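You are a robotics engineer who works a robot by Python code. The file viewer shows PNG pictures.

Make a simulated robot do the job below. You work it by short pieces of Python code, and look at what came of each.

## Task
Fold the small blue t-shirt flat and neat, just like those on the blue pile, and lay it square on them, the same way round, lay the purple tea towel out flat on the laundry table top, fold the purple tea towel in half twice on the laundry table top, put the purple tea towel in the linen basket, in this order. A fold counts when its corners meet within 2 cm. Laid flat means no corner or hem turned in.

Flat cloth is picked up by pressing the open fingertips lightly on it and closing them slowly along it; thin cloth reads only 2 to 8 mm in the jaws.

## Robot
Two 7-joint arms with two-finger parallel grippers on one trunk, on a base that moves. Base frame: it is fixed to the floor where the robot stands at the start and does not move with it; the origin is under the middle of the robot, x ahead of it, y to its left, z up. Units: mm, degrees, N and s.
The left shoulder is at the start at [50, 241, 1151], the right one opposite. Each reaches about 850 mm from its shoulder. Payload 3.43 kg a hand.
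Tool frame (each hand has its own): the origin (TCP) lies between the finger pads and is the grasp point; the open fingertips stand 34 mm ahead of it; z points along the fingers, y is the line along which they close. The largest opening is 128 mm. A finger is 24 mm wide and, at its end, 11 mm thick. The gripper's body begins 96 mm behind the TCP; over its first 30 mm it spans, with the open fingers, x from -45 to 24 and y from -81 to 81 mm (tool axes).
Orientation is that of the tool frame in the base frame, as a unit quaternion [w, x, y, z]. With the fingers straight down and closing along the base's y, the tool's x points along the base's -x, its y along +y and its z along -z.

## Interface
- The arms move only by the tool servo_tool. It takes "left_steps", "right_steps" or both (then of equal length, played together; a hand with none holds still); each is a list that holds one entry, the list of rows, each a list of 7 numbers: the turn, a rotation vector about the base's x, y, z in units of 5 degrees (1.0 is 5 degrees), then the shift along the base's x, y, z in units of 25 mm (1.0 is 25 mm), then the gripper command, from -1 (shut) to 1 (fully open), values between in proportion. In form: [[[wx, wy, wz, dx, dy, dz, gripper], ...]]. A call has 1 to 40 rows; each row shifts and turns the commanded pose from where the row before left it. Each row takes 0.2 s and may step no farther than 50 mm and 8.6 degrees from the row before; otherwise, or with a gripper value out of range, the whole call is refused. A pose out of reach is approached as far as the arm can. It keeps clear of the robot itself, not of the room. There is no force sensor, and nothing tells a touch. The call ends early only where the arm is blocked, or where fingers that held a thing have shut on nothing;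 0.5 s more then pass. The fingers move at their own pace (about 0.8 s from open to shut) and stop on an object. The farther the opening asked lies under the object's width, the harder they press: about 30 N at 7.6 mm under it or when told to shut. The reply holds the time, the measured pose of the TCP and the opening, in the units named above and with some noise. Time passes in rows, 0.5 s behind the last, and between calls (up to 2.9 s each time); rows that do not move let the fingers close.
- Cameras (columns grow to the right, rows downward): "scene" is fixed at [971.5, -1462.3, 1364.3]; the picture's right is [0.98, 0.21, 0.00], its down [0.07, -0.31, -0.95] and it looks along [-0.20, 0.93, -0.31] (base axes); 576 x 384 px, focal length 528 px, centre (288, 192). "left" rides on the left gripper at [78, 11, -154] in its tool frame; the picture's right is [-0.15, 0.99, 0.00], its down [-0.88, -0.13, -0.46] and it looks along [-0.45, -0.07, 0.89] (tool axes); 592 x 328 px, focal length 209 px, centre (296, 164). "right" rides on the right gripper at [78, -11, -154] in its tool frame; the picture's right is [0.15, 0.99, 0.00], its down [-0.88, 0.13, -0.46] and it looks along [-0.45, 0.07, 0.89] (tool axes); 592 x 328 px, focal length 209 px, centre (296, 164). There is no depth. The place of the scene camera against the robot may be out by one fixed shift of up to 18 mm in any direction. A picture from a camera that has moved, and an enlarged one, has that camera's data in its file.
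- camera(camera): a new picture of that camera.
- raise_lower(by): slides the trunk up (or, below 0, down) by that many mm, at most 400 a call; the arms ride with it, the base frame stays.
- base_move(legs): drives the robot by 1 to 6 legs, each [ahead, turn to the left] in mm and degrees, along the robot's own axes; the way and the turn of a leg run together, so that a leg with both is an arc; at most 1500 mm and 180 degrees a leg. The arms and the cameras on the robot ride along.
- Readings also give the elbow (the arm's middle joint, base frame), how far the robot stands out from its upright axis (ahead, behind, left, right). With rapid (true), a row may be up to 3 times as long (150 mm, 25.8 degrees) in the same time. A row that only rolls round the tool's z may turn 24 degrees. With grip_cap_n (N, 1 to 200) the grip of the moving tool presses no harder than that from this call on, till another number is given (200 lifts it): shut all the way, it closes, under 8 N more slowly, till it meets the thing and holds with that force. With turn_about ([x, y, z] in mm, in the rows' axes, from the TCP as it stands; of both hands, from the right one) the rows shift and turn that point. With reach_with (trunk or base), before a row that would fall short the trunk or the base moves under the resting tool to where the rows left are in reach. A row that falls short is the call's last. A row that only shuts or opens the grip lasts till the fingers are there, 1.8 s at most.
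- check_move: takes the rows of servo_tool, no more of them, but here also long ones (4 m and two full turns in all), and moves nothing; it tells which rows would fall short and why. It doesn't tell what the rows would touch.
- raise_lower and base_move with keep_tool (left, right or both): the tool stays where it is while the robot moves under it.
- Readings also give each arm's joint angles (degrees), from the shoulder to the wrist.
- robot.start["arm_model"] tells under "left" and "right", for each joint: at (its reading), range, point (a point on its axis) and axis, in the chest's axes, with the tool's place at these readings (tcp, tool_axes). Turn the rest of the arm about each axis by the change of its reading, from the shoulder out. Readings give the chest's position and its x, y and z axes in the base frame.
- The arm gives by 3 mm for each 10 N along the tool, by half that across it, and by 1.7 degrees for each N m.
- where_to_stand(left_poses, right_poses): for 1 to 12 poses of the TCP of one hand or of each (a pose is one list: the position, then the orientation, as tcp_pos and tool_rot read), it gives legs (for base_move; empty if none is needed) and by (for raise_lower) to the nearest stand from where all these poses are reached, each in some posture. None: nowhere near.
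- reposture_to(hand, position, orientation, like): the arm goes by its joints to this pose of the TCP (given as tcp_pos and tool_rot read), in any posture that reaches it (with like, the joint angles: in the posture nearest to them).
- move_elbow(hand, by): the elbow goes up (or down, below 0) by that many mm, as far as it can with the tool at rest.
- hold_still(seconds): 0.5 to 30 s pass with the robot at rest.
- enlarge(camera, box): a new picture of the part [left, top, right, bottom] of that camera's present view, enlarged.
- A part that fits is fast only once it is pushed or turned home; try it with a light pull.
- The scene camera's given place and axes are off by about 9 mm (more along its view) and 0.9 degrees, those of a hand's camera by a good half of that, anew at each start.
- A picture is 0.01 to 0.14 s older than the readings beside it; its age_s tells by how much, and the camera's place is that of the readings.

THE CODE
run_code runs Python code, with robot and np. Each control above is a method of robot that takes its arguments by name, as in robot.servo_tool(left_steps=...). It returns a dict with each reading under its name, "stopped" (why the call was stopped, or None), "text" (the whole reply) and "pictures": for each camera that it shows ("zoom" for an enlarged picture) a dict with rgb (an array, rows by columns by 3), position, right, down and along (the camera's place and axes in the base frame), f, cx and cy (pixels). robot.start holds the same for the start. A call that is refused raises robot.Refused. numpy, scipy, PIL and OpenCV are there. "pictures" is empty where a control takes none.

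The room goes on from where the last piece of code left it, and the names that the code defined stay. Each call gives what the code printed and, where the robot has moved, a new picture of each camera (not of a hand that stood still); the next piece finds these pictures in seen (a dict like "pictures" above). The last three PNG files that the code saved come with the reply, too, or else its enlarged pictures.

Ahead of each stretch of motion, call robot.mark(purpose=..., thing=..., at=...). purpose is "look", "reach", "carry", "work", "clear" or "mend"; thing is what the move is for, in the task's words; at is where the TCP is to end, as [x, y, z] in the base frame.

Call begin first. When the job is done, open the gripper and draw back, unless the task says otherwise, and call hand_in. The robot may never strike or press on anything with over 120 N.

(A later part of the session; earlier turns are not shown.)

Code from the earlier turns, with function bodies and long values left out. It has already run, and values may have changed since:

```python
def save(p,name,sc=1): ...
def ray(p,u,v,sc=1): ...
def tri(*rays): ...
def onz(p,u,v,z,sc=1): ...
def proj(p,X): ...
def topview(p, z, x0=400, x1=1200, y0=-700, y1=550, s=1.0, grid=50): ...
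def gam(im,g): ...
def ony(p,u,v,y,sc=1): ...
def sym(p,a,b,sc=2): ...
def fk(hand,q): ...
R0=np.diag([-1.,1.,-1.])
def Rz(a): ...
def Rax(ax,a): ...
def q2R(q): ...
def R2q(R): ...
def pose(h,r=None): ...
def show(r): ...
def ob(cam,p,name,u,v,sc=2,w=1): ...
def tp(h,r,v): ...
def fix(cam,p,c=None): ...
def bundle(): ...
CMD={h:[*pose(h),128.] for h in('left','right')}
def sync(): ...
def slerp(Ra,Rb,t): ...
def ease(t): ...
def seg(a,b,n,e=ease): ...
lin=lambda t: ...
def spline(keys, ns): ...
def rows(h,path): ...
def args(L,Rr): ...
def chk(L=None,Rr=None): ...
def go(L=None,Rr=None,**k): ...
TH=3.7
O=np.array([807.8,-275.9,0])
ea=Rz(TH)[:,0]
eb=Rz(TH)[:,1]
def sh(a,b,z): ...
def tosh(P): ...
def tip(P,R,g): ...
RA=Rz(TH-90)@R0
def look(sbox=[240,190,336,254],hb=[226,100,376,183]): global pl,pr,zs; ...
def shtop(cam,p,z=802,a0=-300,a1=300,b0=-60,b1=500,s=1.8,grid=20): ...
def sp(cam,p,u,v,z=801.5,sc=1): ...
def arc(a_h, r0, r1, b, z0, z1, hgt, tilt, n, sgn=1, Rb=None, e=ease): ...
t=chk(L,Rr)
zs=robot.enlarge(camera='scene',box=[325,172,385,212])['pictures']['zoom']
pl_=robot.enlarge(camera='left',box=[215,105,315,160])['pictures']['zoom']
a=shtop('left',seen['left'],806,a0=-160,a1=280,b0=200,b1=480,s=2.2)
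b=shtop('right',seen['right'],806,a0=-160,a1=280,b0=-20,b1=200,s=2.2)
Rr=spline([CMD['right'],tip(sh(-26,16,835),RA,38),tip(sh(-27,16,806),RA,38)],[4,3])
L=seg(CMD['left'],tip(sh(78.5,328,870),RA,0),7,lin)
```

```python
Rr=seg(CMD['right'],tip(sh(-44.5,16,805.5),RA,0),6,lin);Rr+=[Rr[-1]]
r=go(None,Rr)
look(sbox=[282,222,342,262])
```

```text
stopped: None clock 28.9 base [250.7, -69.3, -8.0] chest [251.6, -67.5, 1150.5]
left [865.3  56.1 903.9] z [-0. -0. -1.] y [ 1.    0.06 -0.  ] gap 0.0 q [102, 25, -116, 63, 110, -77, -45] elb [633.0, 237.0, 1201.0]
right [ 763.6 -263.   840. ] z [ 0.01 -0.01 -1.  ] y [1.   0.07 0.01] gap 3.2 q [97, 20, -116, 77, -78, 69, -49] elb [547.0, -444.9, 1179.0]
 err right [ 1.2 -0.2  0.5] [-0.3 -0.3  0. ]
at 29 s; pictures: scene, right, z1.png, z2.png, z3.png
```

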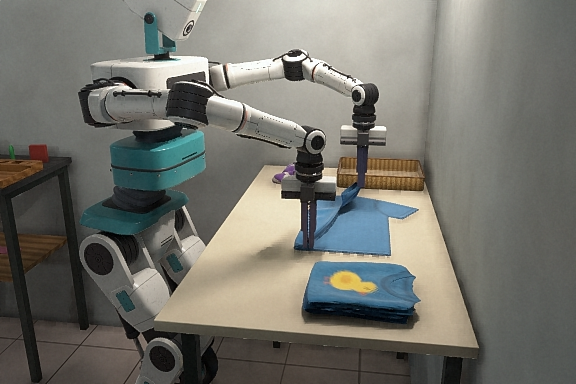

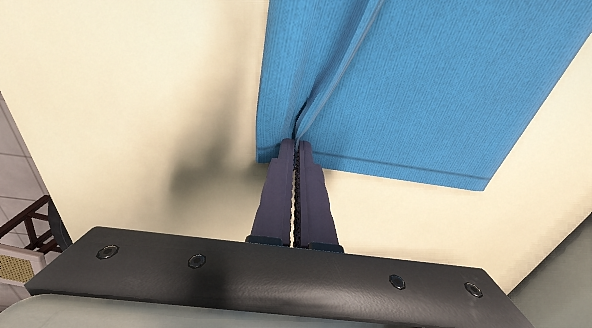

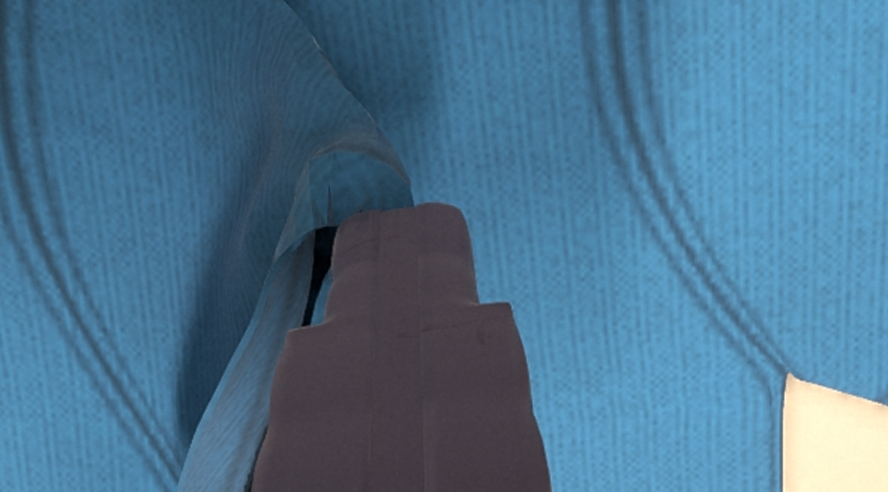

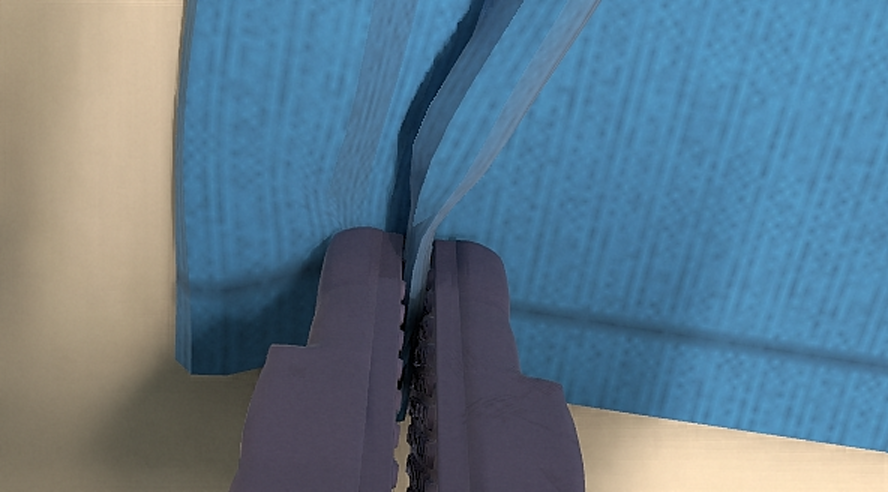

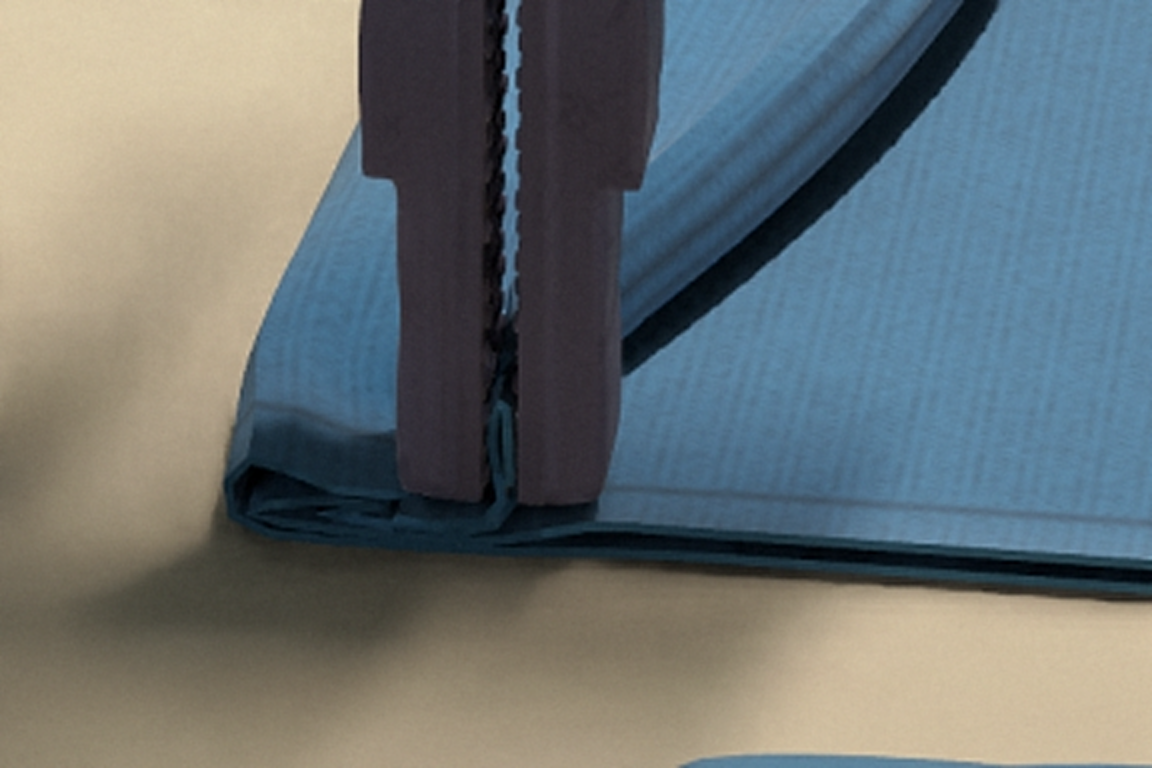

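```python
L=spline([CMD['left'],tip(sh(10,328,922),RA,0),tip(sh(-90,328,945),RA,0)],[4,5])
Rr=spline([CMD['right'],tip(sh(-66,16,840),RA,0),tip(sh(-106,16,848),RA,0)],[4,5])
r=go(L,Rr)
look(sbox=[262,150,412,260],hb=[96,20,456,220])
```

```text
stopped: None clock 34.5 base [250.6, -69.3, -8.0] chest [251.9, -67.4, 1151.7]
left [696.7  45.6 979.2] z [ 0. -0. -1.] y [1.   0.06 0.  ] gap 0.0 q [121, 40, -116, 109, 110, -78, -16] elb [578.0, 316.0, 1272.0]
right [ 701.9 -266.8  881. ] z [ 0.   -0.01 -1.  ] y [1.   0.07 0.  ] gap 3.2 q [104, 29, -116, 96, -79, 71, -39] elb [519.0, -485.0, 1213.0]
 err left [-0.1 -0.   0.2] [-0.1 -0.1  0. ]
 err right [ 0.9 -0.  -1. ] [-0.3 -0.2  0. ]
at 35 s; pictures: scene, right, left, z1.png, z2.png, z3.png
```

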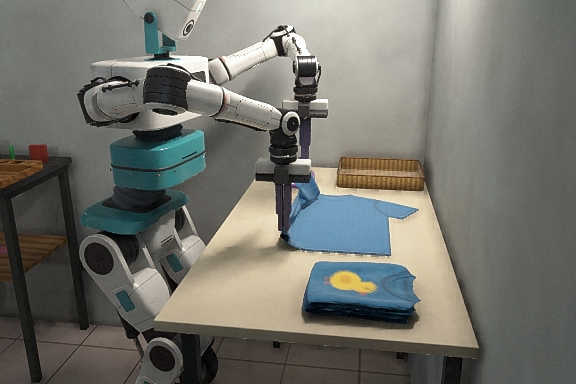

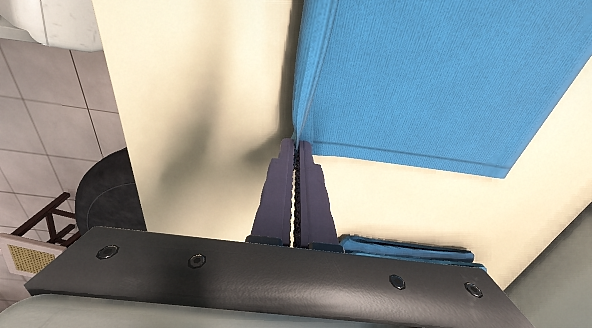

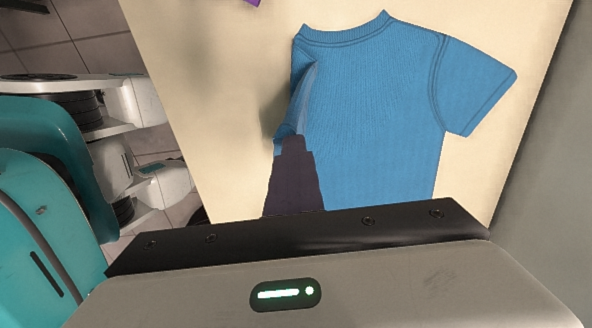

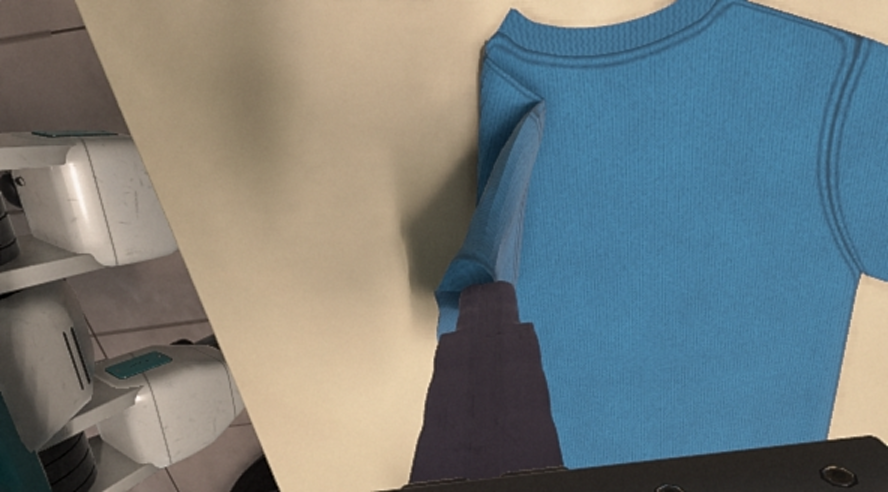

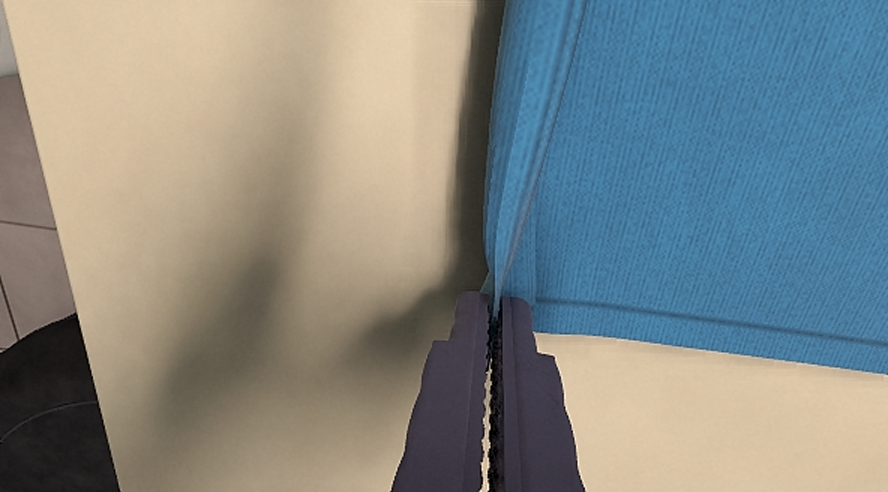

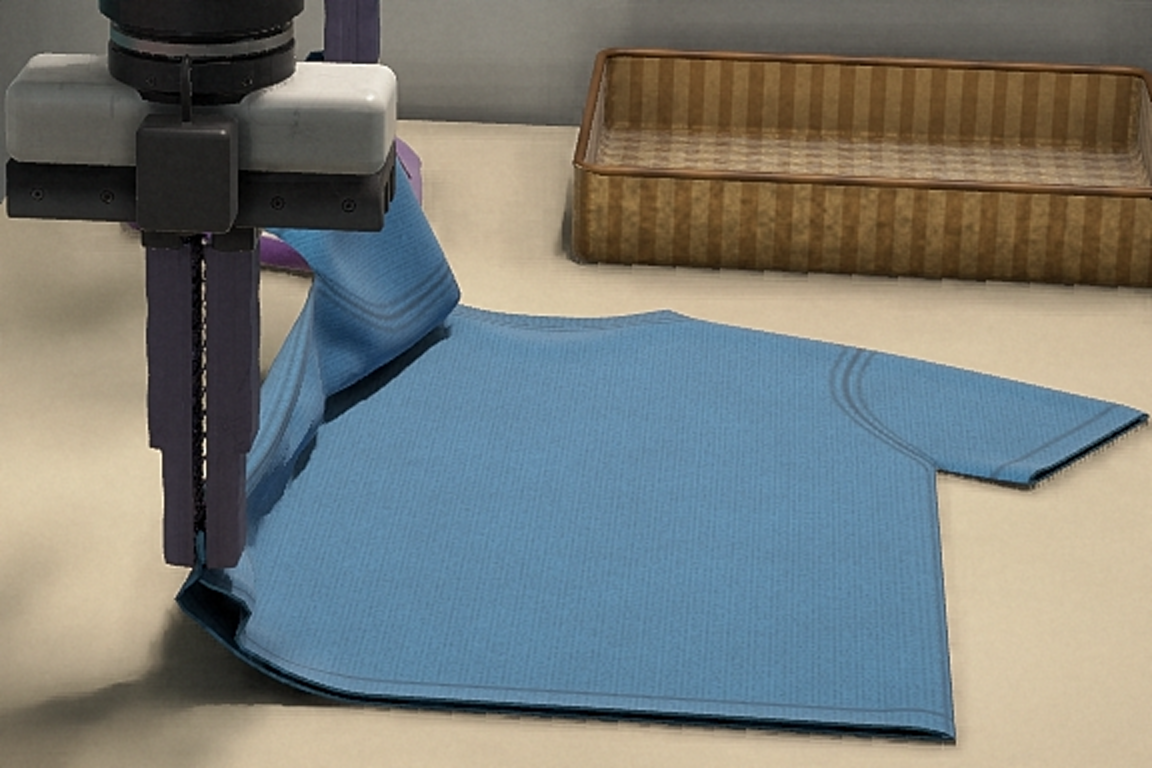

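```python
L=spline([CMD['left'],tip(sh(-175,328,920),RA,0),tip(sh(-236,328,862),RA,0)],[4,4])
Rr=spline([CMD['right'],tip(sh(-126,16,840),RA,0),tip(sh(-143,16,826),RA,0)],[4,4])
r=go(L,Rr)
look(sbox=[240,160,390,260],hb=[96,0,456,200])
```

```text
stopped: None clock 37.1 base [250.7, -69.3, -8.0] chest [251.8, -67.6, 1150.6]
left [551.   35.5 895.5] z [-0.  0. -1.] y [1.   0.06 0.  ] gap 0.0 q [118, 37, -122, 139, 94, -64, 16] elb [590.0, 304.0, 1261.0]
right [ 664.2 -269.6  858.4] z [ 0. -0. -1.] y [1.   0.06 0.  ] gap 3.2 q [104, 32, -118, 105, -84, 68, -33] elb [509.0, -501.0, 1207.0]
 err left [-0.1 -0.7 -0.5] [0.2 0.  0. ]
 err right [ 0.1 -0.4 -1.6] [-0.2 -0.1  0. ]
at 37 s; pictures: scene, right, left, z1.png, z2.png, z3.png
```

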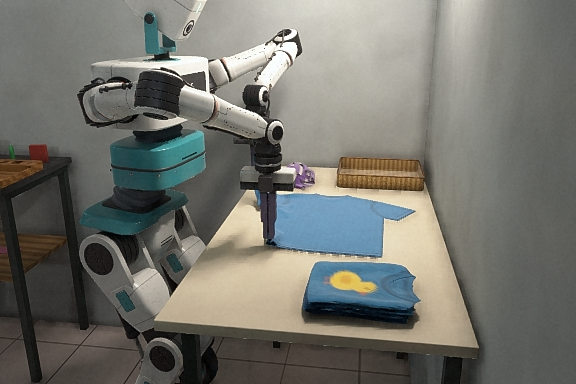

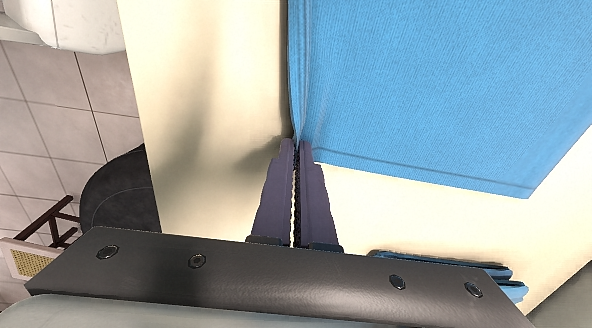

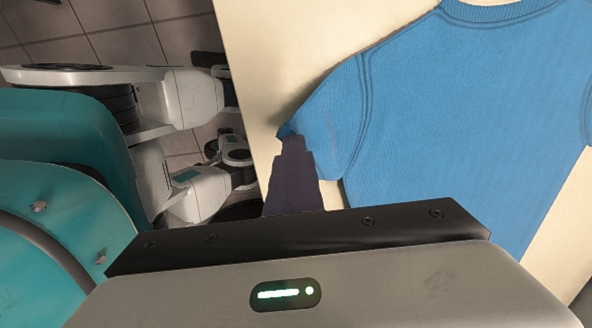

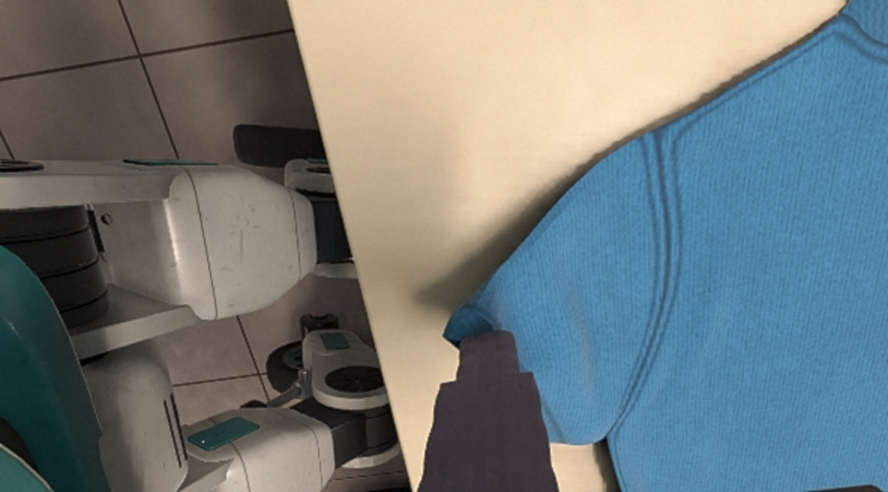

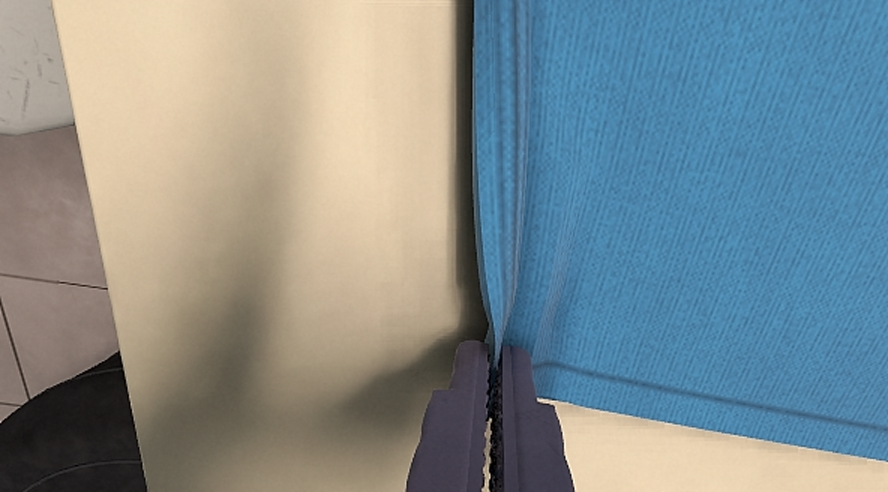

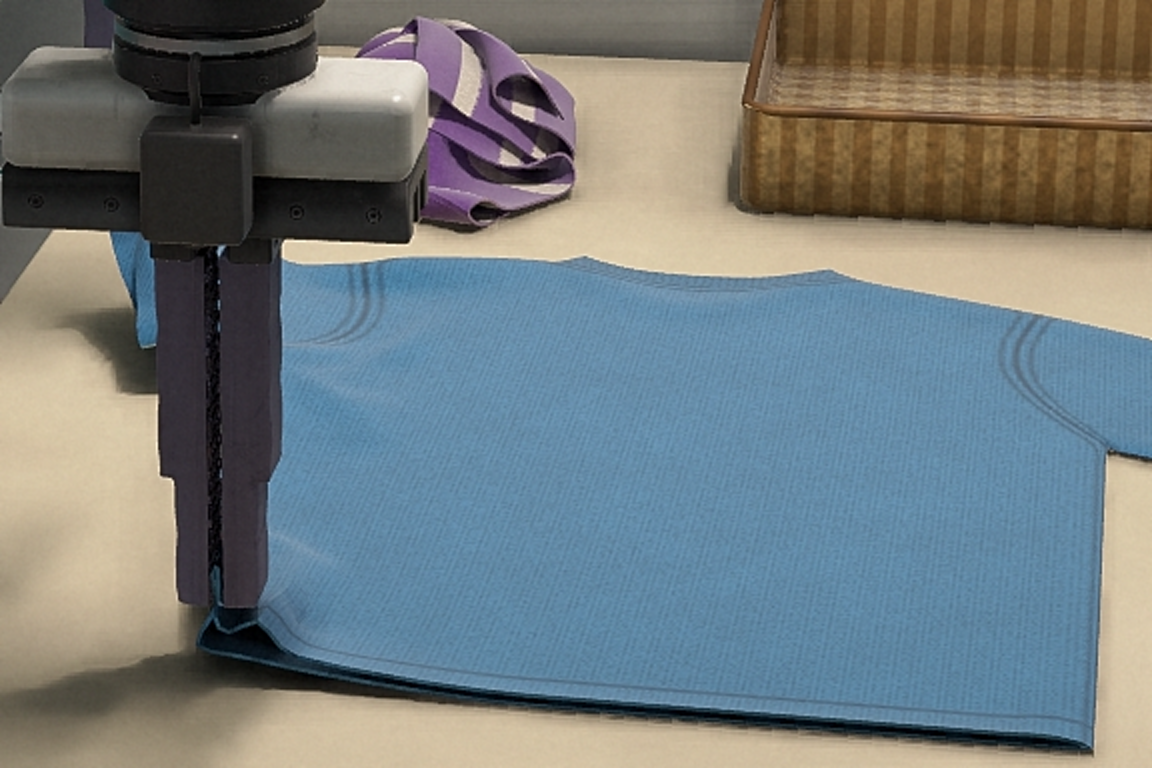

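```python
for n,uv in dict(col_n=(585,256),col_f=(831,269),pit_f=(1108,450),hem_f=(1093,751)).items(): print(n,sp('scene',zs,*uv,sc=2))
print('hem_f',sp('right',seen['right'],528,199))
a=shtop('left',seen['left'],802,a0=-280,a1=200,b0=200,b1=480,s=2.);b=shtop('right',seen['right'],802,a0=-280,a1=200,b0=-30,b1=200,s=2.)
save(np.vstack([a,b]),'z3.png')
```

```text
col_n [-65.1 441.4 801.5]
col_f [ 38.9 439.4 801.5]
pit_f [148.9 244.4 801.5]
hem_f [137.7 -17.1 801.5]
hem_f [138.1 -16.1 801.5]
at 37 s; pictures: z3.png
```

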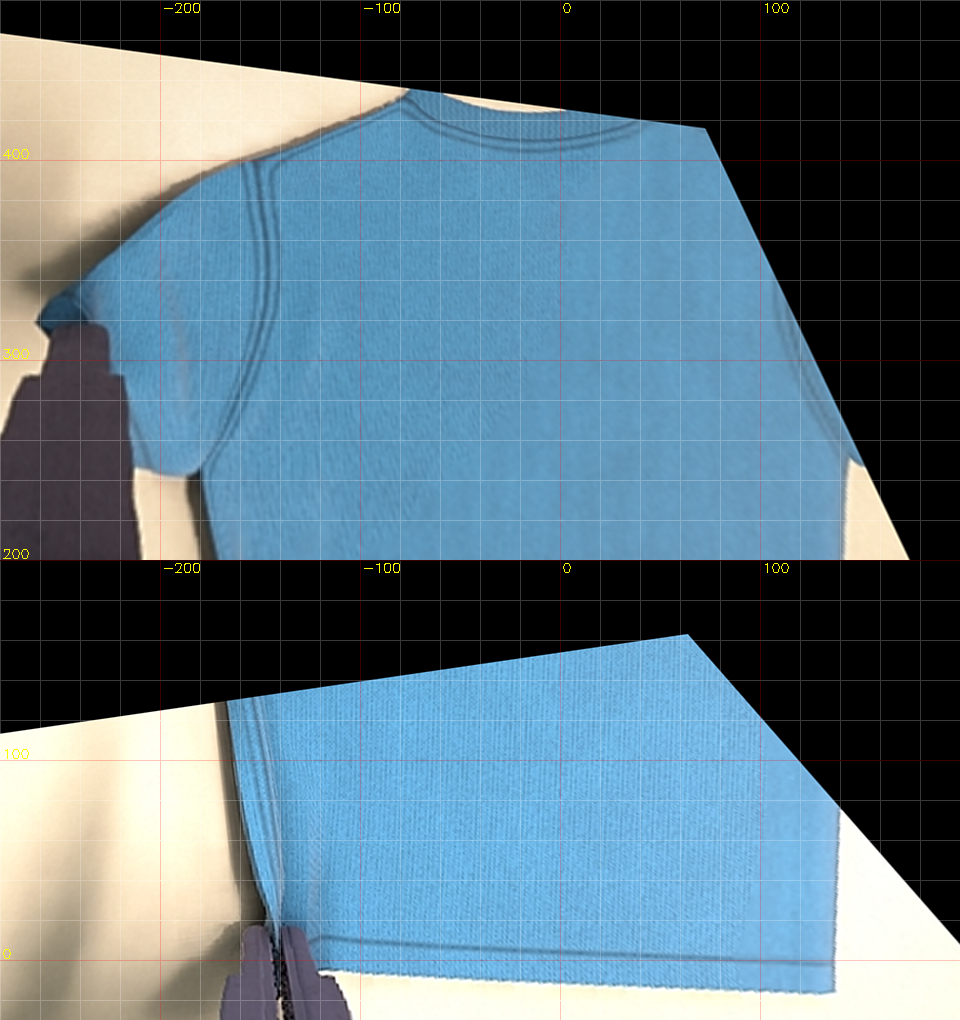

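```python
def setframe(o,th):
    global O,TH,ea,eb,RA
    O=np.array([o[0],o[1],0.]);TH=th;ea=Rz(TH)[:,0];eb=Rz(TH)[:,1];RA=Rz(TH-90)@R0
setframe(sh(-28,-10,0),3.7-1.9)
def tipsh(h): return tosh(CMD[h][0]+34*CMD[h][1][:,2])
print(tipsh('left'),tipsh('right'))
bl=tipsh('left')[1];br=tipsh('right')[1]
robot.mark(purpose='work',thing='small blue t-shirt (fold the near side in)',at=sh(28,bl,856).round().tolist())
L=spline([CMD['left'],tip(sh(-160,bl,905),RA,0),tip(sh(-90,bl-2,922),Rax(eb,5)@RA,0),tip(sh(-15,bl-3,890),Rax(eb,12)@RA,0),tip(sh(28,bl-3,824),Rax(eb,18)@RA,0)],[3,3,3,4])
Rr=spline([CMD['right'],tip(sh(-108,br-1,830),RA,0),tip(sh(-92,br-3,833),Rax(eb,5)@RA,0),tip(sh(-74,br-5,829),Rax(eb,12)@RA,0),tip(sh(-64,br-6,820),Rax(eb,20)@RA,0)],[3,3,3,4])
t=chk(L,Rr)
if 'every row' in t:
    r=go(L,Rr)
    zs=robot.enlarge(camera='scene',box=[262,180,382,260])['pictures']['zoom'];save(zs,'z2.png',2)
    pl=robot.camera(camera='left')['pictures']['left'];pr=robot.camera(camera='right')['pictures']['right']
    a=shtop('left',pl,806,a0=-160,a1=280,b0=200,b1=480,s=2.2);b=shtop('right',pr,806,a0=-160,a1=280,b0=-20,b1=200,s=2.2)
    save(np.vstack([a,b]),'z3.png')
```

```text
[-219.1  330.9  862. ] [-115.8   22.2  826. ]
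left_steps 13 max step 31.5 max turn 2.3
right_steps 13 max step 8.3 max turn 2.3
every row is in reach
stopped: None clock 40.3 base [250.6, -69.3, -8.0] chest [251.6, -67.5, 1151.0]
left [808.8  41.5 856.1] z [-0.31 -0.01 -0.95] y [ 0.95  0.02 -0.31] gap 0.0 q [94, 19, -117, 53, 121, -86, -53] elb [643.0, 206.0, 1164.0]
right [ 727.9 -273.7  851. ] z [-0.34 -0.01 -0.94] y [ 0.94  0.03 -0.34] gap 3.1 q [93, 15, -114, 60, -65, 89, -59] elb [560.0, -417.0, 1161.0]
 err left [ 0.1  0.2 -0.2] [-0.3  0.1 -0.2]
 err right [ 0.3 -0.6 -0.9] [-0.1 -0.3  0.2]
at 40 s; pictures: scene, right, left, z2.png, z3.png
```

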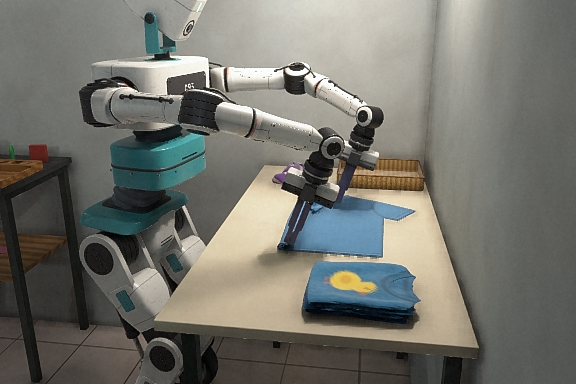

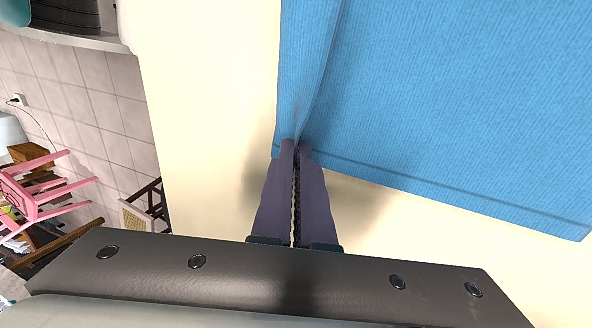

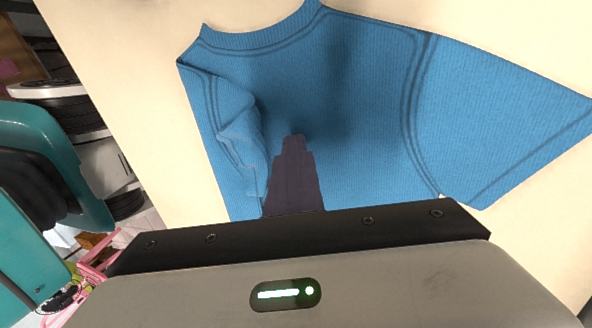

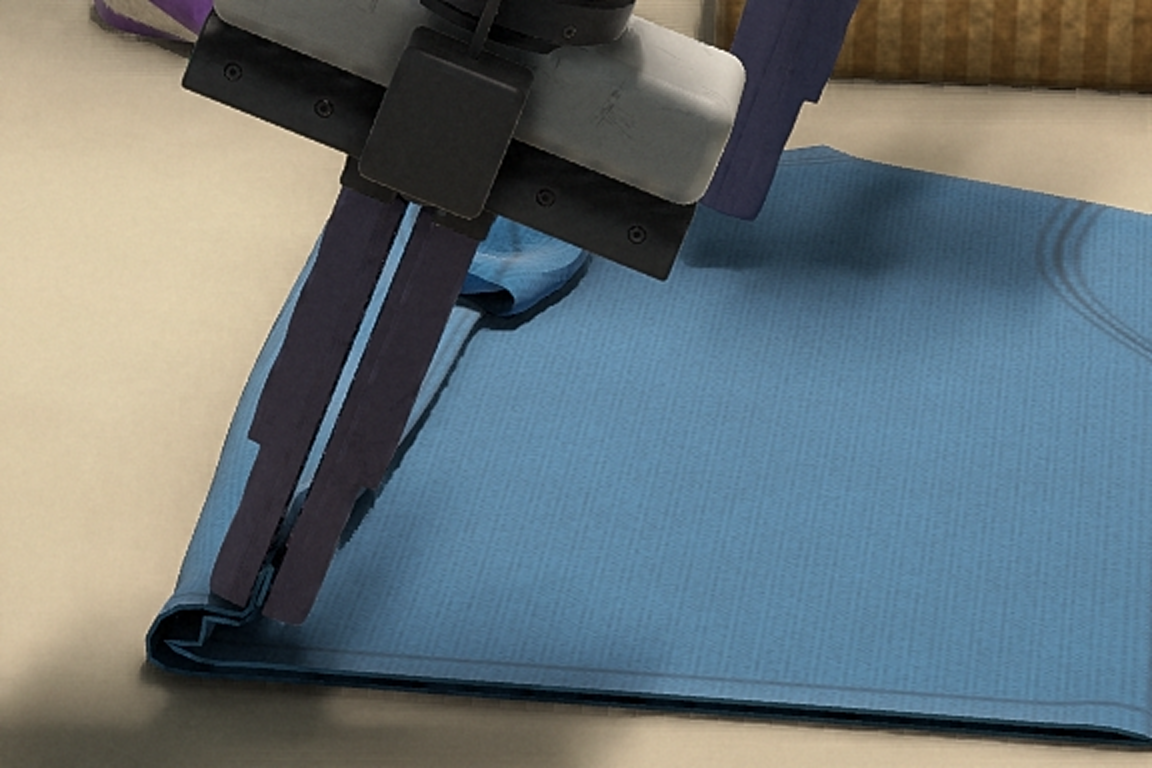

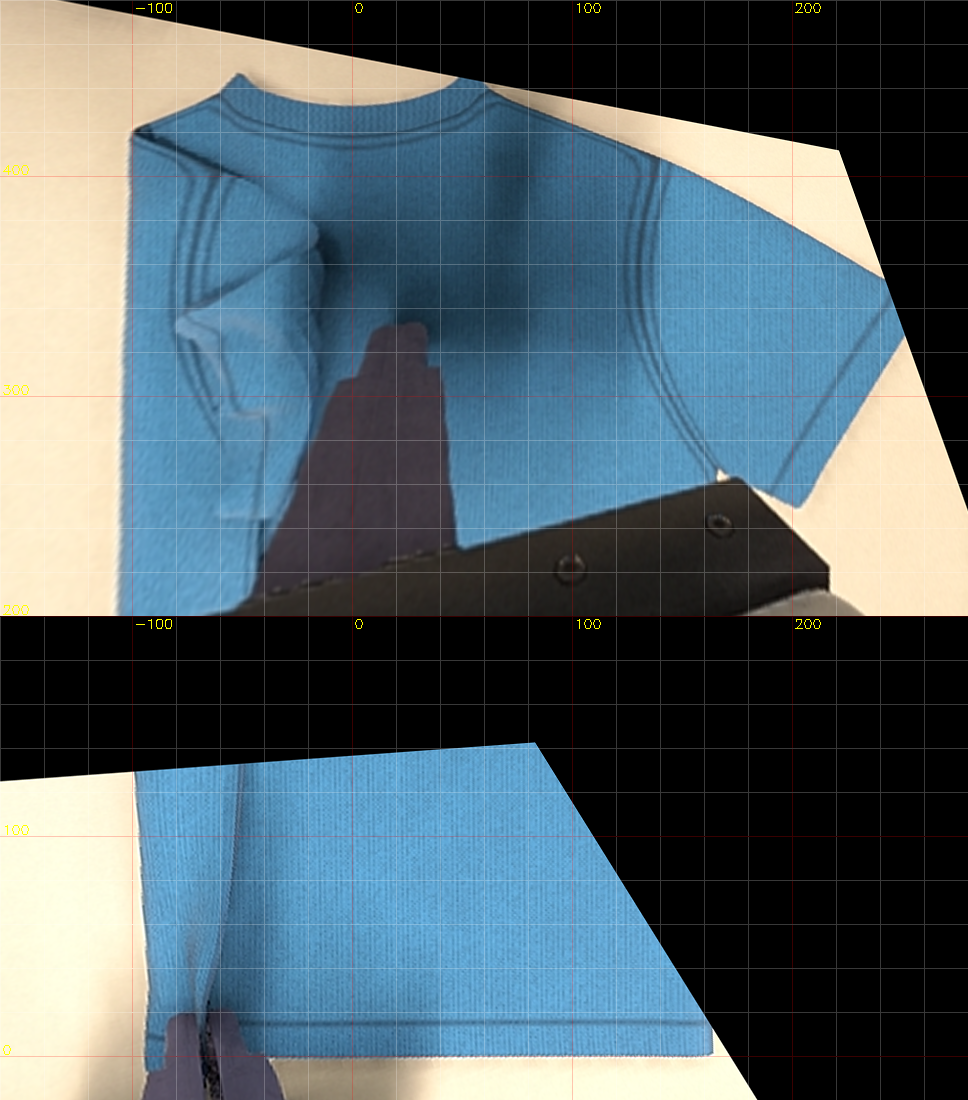

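```python
robot.mark(purpose='mend',thing='small blue t-shirt (sleeve end doubled back)',at=sh(-62,326,846).round().tolist())
Rr=spline([CMD['right'],tip(sh(-38,16,822),Rax(eb,4)@RA,54),tip(sh(-20,16,862),RA,48),tip(sh(55,16,880),RA,32)],[4,3,4])
L=spline([CMD['left'],tip(sh(0,327,862),Rax(eb,8)@RA,20),tip(sh(-64,326,860),RA,40)],[5,6])
t=chk(L,Rr)
if 'every row' in t:
    r=go(L,Rr)
    zs=robot.enlarge(camera='scene',box=[275,185,335,225])['pictures']['zoom'];save(zs,'z2.png',2)
    pl=robot.enlarge(camera='left',box=[216,70,376,159])['pictures']['zoom'];save(pl,'z1.png',2)
    a=shtop('left',seen['left'] if 0 else robot.camera(camera='left')['pictures']['left'],812,a0=-130,a1=70,b0=230,b1=430,s=4);save(a,'z3.png')
```

```text
left_steps 11 max step 13.7 max turn 2.0
right_steps 11 max step 25.2 max turn 4.0
every row is in reach
stopped: None clock 43.1 base [250.6, -69.3, -8.0] chest [251.7, -67.5, 1151.1]
left [706.4  36.3 894.2] z [ 0.   -0.01 -1.  ] y [ 1.    0.03 -0.  ] gap 40.0 q [112, 36, -122, 108, 102, -68, -16] elb [602.0, 298.0, 1239.0]
right [ 835.5 -269.8  912.9] z [-0. -0. -1.] y [ 1.    0.03 -0.  ] gap 32.2 q [98, 10, -111, 49, -71, 81, -64] elb [565.0, -393.0, 1189.0]
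 err left [0.1 0.2 0.2] [-0.3 -0.  -0.1]
 err right [ 0.5  0.2 -1.1] [-0.1  0.2  0.1]
at 43 s; pictures: scene, right, left, z2.png, z1.png, z3.png
```

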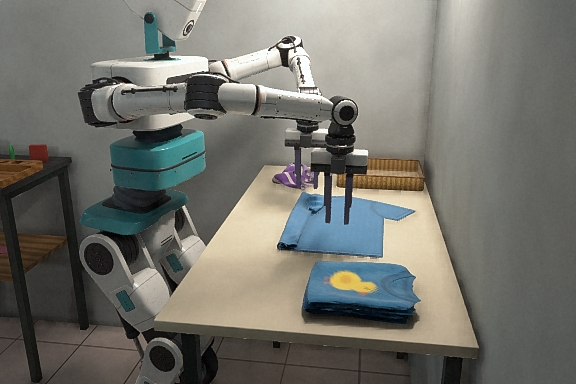

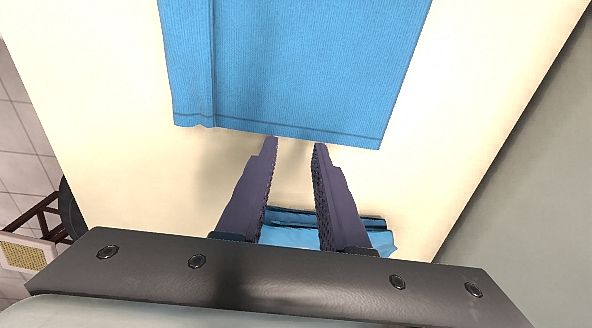

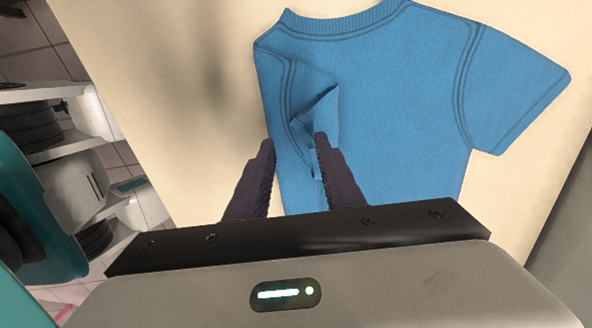

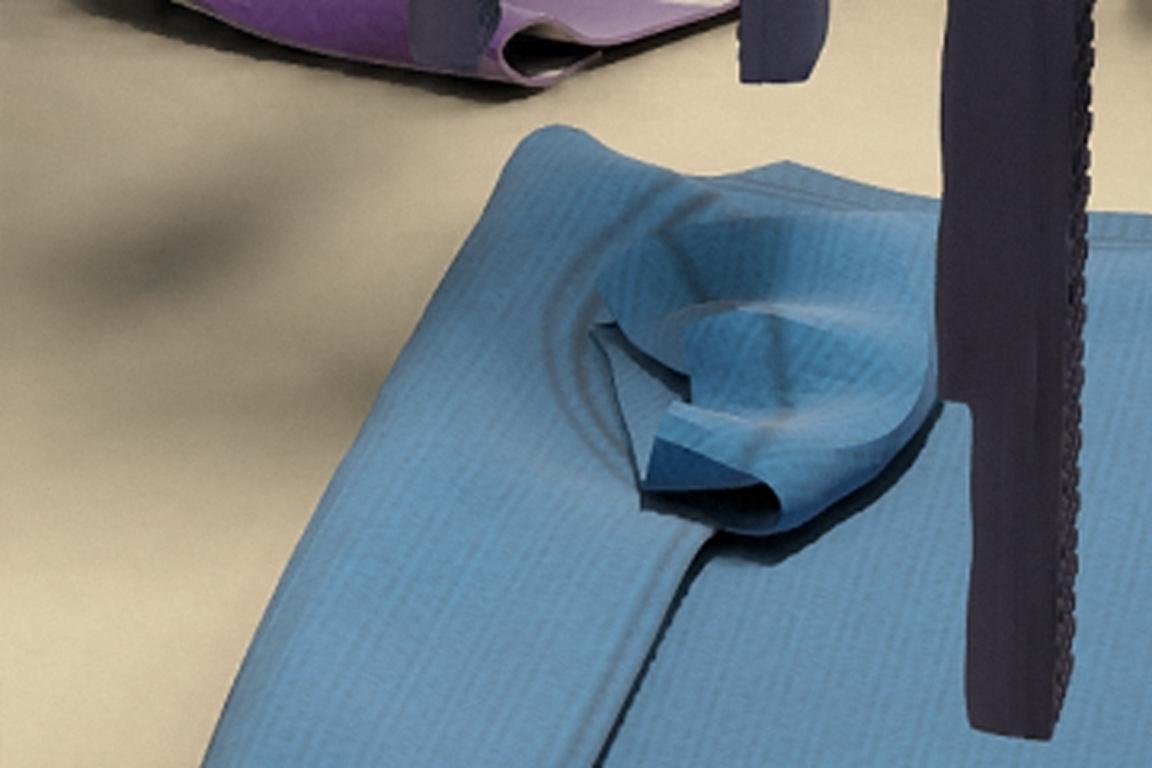

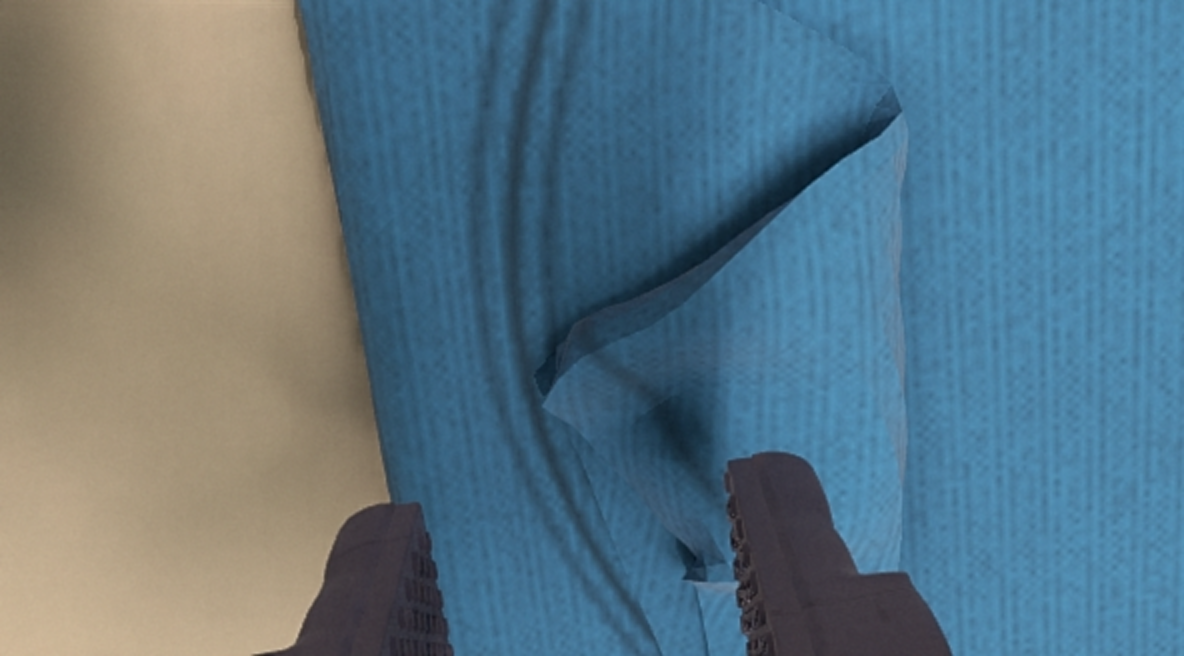

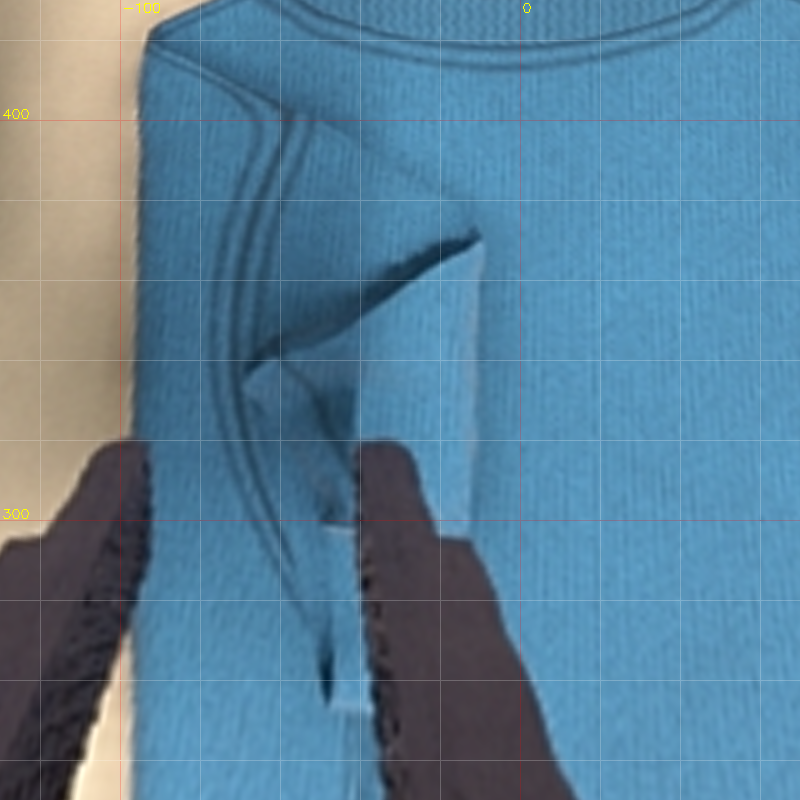

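```python
r=robot.base_move(legs=[[120,3]],keep_tool='left');show(r);sync()
L=seg(CMD['left'],tip(sh(-58,332,809),RA,30),5)
r=go(L,None)
zs=robot.enlarge(camera='scene',box=[275,185,335,225])['pictures']['zoom'];save(zs,'z2.png',2)
pl=robot.enlarge(camera='left',box=[216,90,376,179])['pictures']['zoom'];save(pl,'z1.png',2)
```

```text
stopped: stopped in leg 1: the robot was blocked (the scanner: something stands in the base's way); the commanded pose is now the measured one clock 48.8 base [363.4, -81.0, -5.5] chest [360.1, -80.6, 1150.4]
left [707.4  35.9 893.9] z [ 0.  0. -1.] y [1.   0.03 0.  ] gap 40.0 q [117, 38, -123, 129, 97, -65, 1] elb [682.0, 307.0, 1255.0]
right [ 953.1 -255.1  912.8] z [-0. -0. -1.] y [ 1.    0.08 -0.  ] gap 32.2 q [98, 10, -111, 49, -71, 81, -64] elb [688.0, -390.0, 1189.0]
stopped: None clock 50.3 base [363.4, -81.0, -5.5] chest [360.1, -80.4, 1151.4]
left [712.1  42.8 843.4] z [ 0. -0. -1.] y [1.   0.03 0.  ] gap 28.6 q [109, 38, -126, 127, 88, -62, 2] elb [694.0, 307.0, 1222.0]
right [ 953.2 -254.9  913.5] z [-0. -0. -1.] y [ 1.    0.08 -0.  ] gap 32.2 q [98, 10, -111, 49, -71, 81, -64] elb [688.0, -390.0, 1190.0]
 err left [-0.   0.5  0.4] [-0.2 -0.1  0.1]
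at 50 s; pictures: scene, right, left, z2.png, z1.png
```

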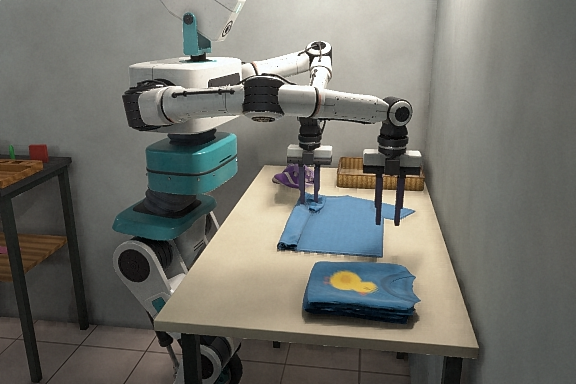

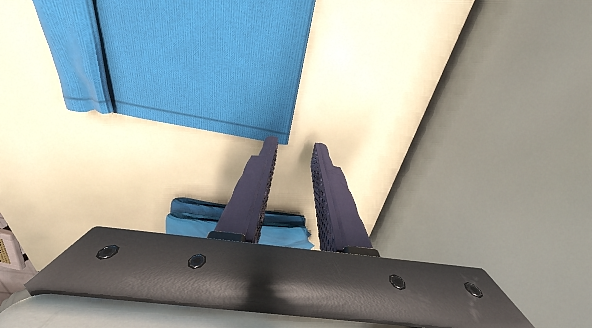

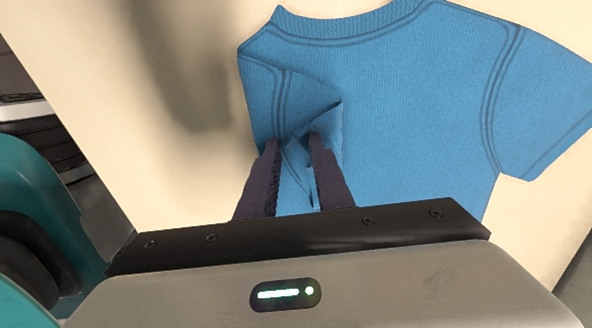

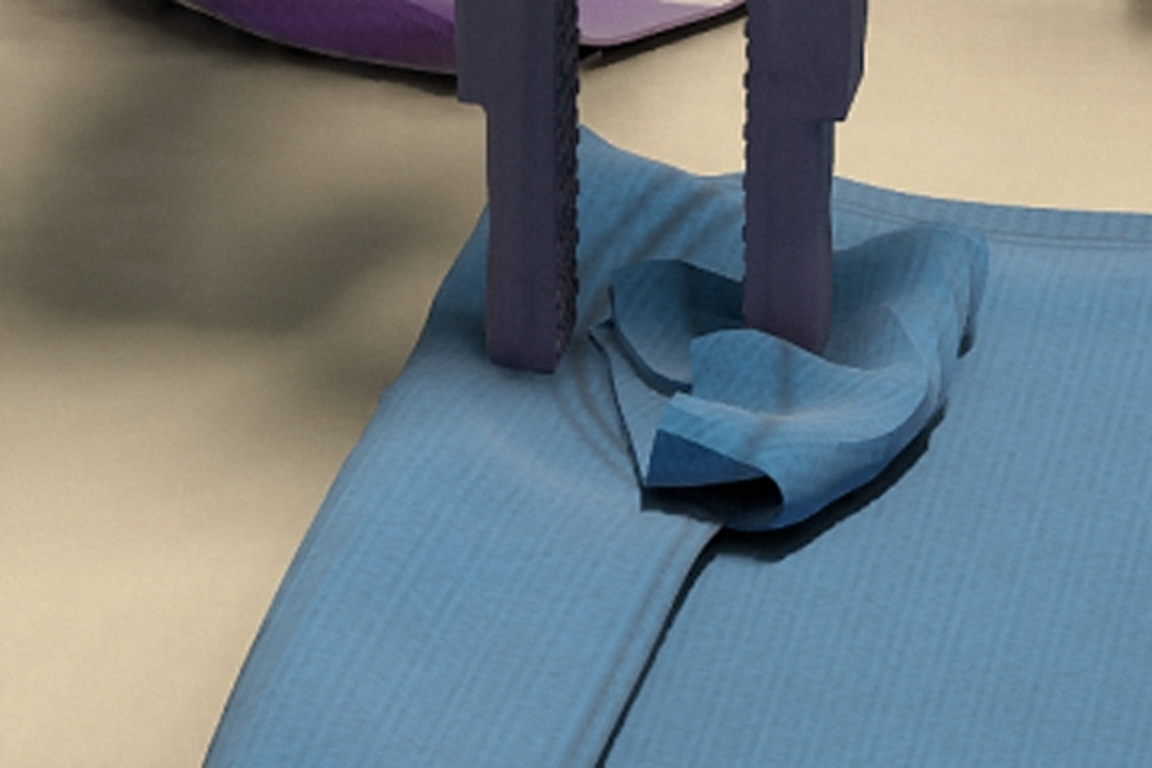

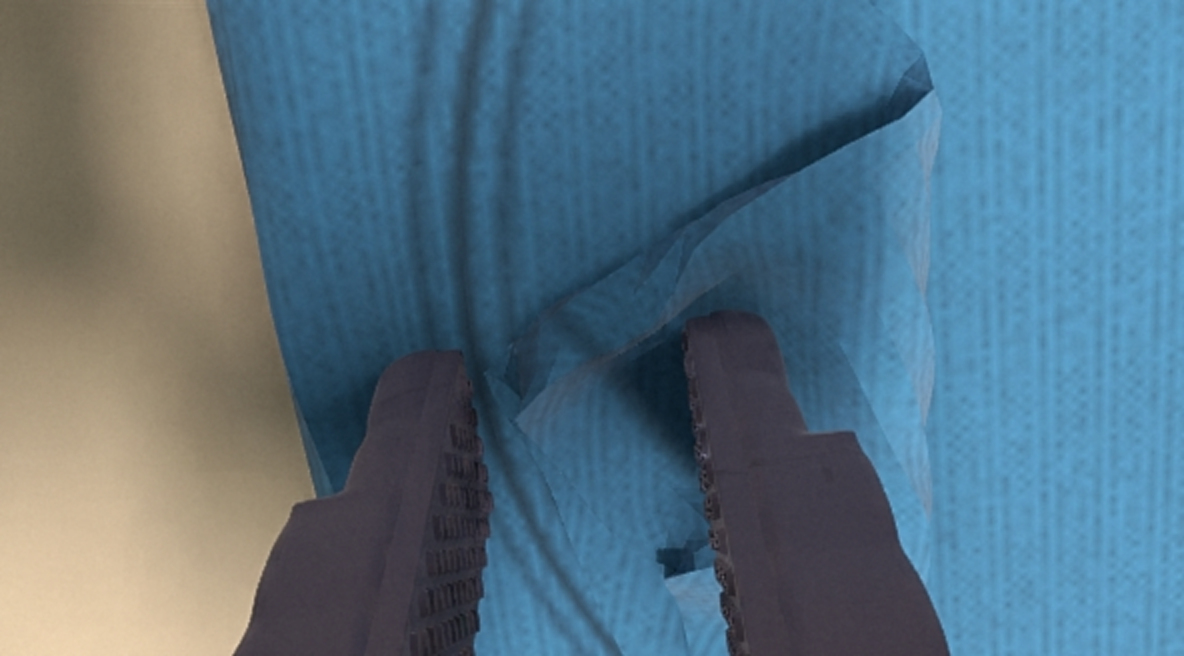

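```python
L=seg(CMD['left'],tip(sh(-46,332,809.5),RA,0),6,lin);L+=[L[-1]]
r=go(L,None)
zs=robot.enlarge(camera='scene',box=[275,185,335,225])['pictures']['zoom'];save(zs,'z2.png',2)
pl=robot.enlarge(camera='left',box=[216,90,376,179])['pictures']['zoom'];save(pl,'z1.png',2)
```

```text
stopped: None clock 51.9 base [363.3, -81.0, -5.5] chest [360.0, -80.6, 1151.4]
left [723.9  42.9 844. ] z [ 0. -0. -1.] y [1.   0.03 0.  ] gap 2.7 q [108, 38, -126, 125, 89, -62, 0] elb [694.0, 307.0, 1221.0]
right [ 953.  -255.1  912.8] z [-0. -0. -1.] y [ 1.    0.08 -0.  ] gap 32.2 q [98, 10, -111, 49, -71, 81, -64] elb [688.0, -390.0, 1189.0]
 err left [-0.2  0.2  0.5] [-0.2 -0.2  0.1]
at 52 s; pictures: scene, left, z2.png, z1.png
```

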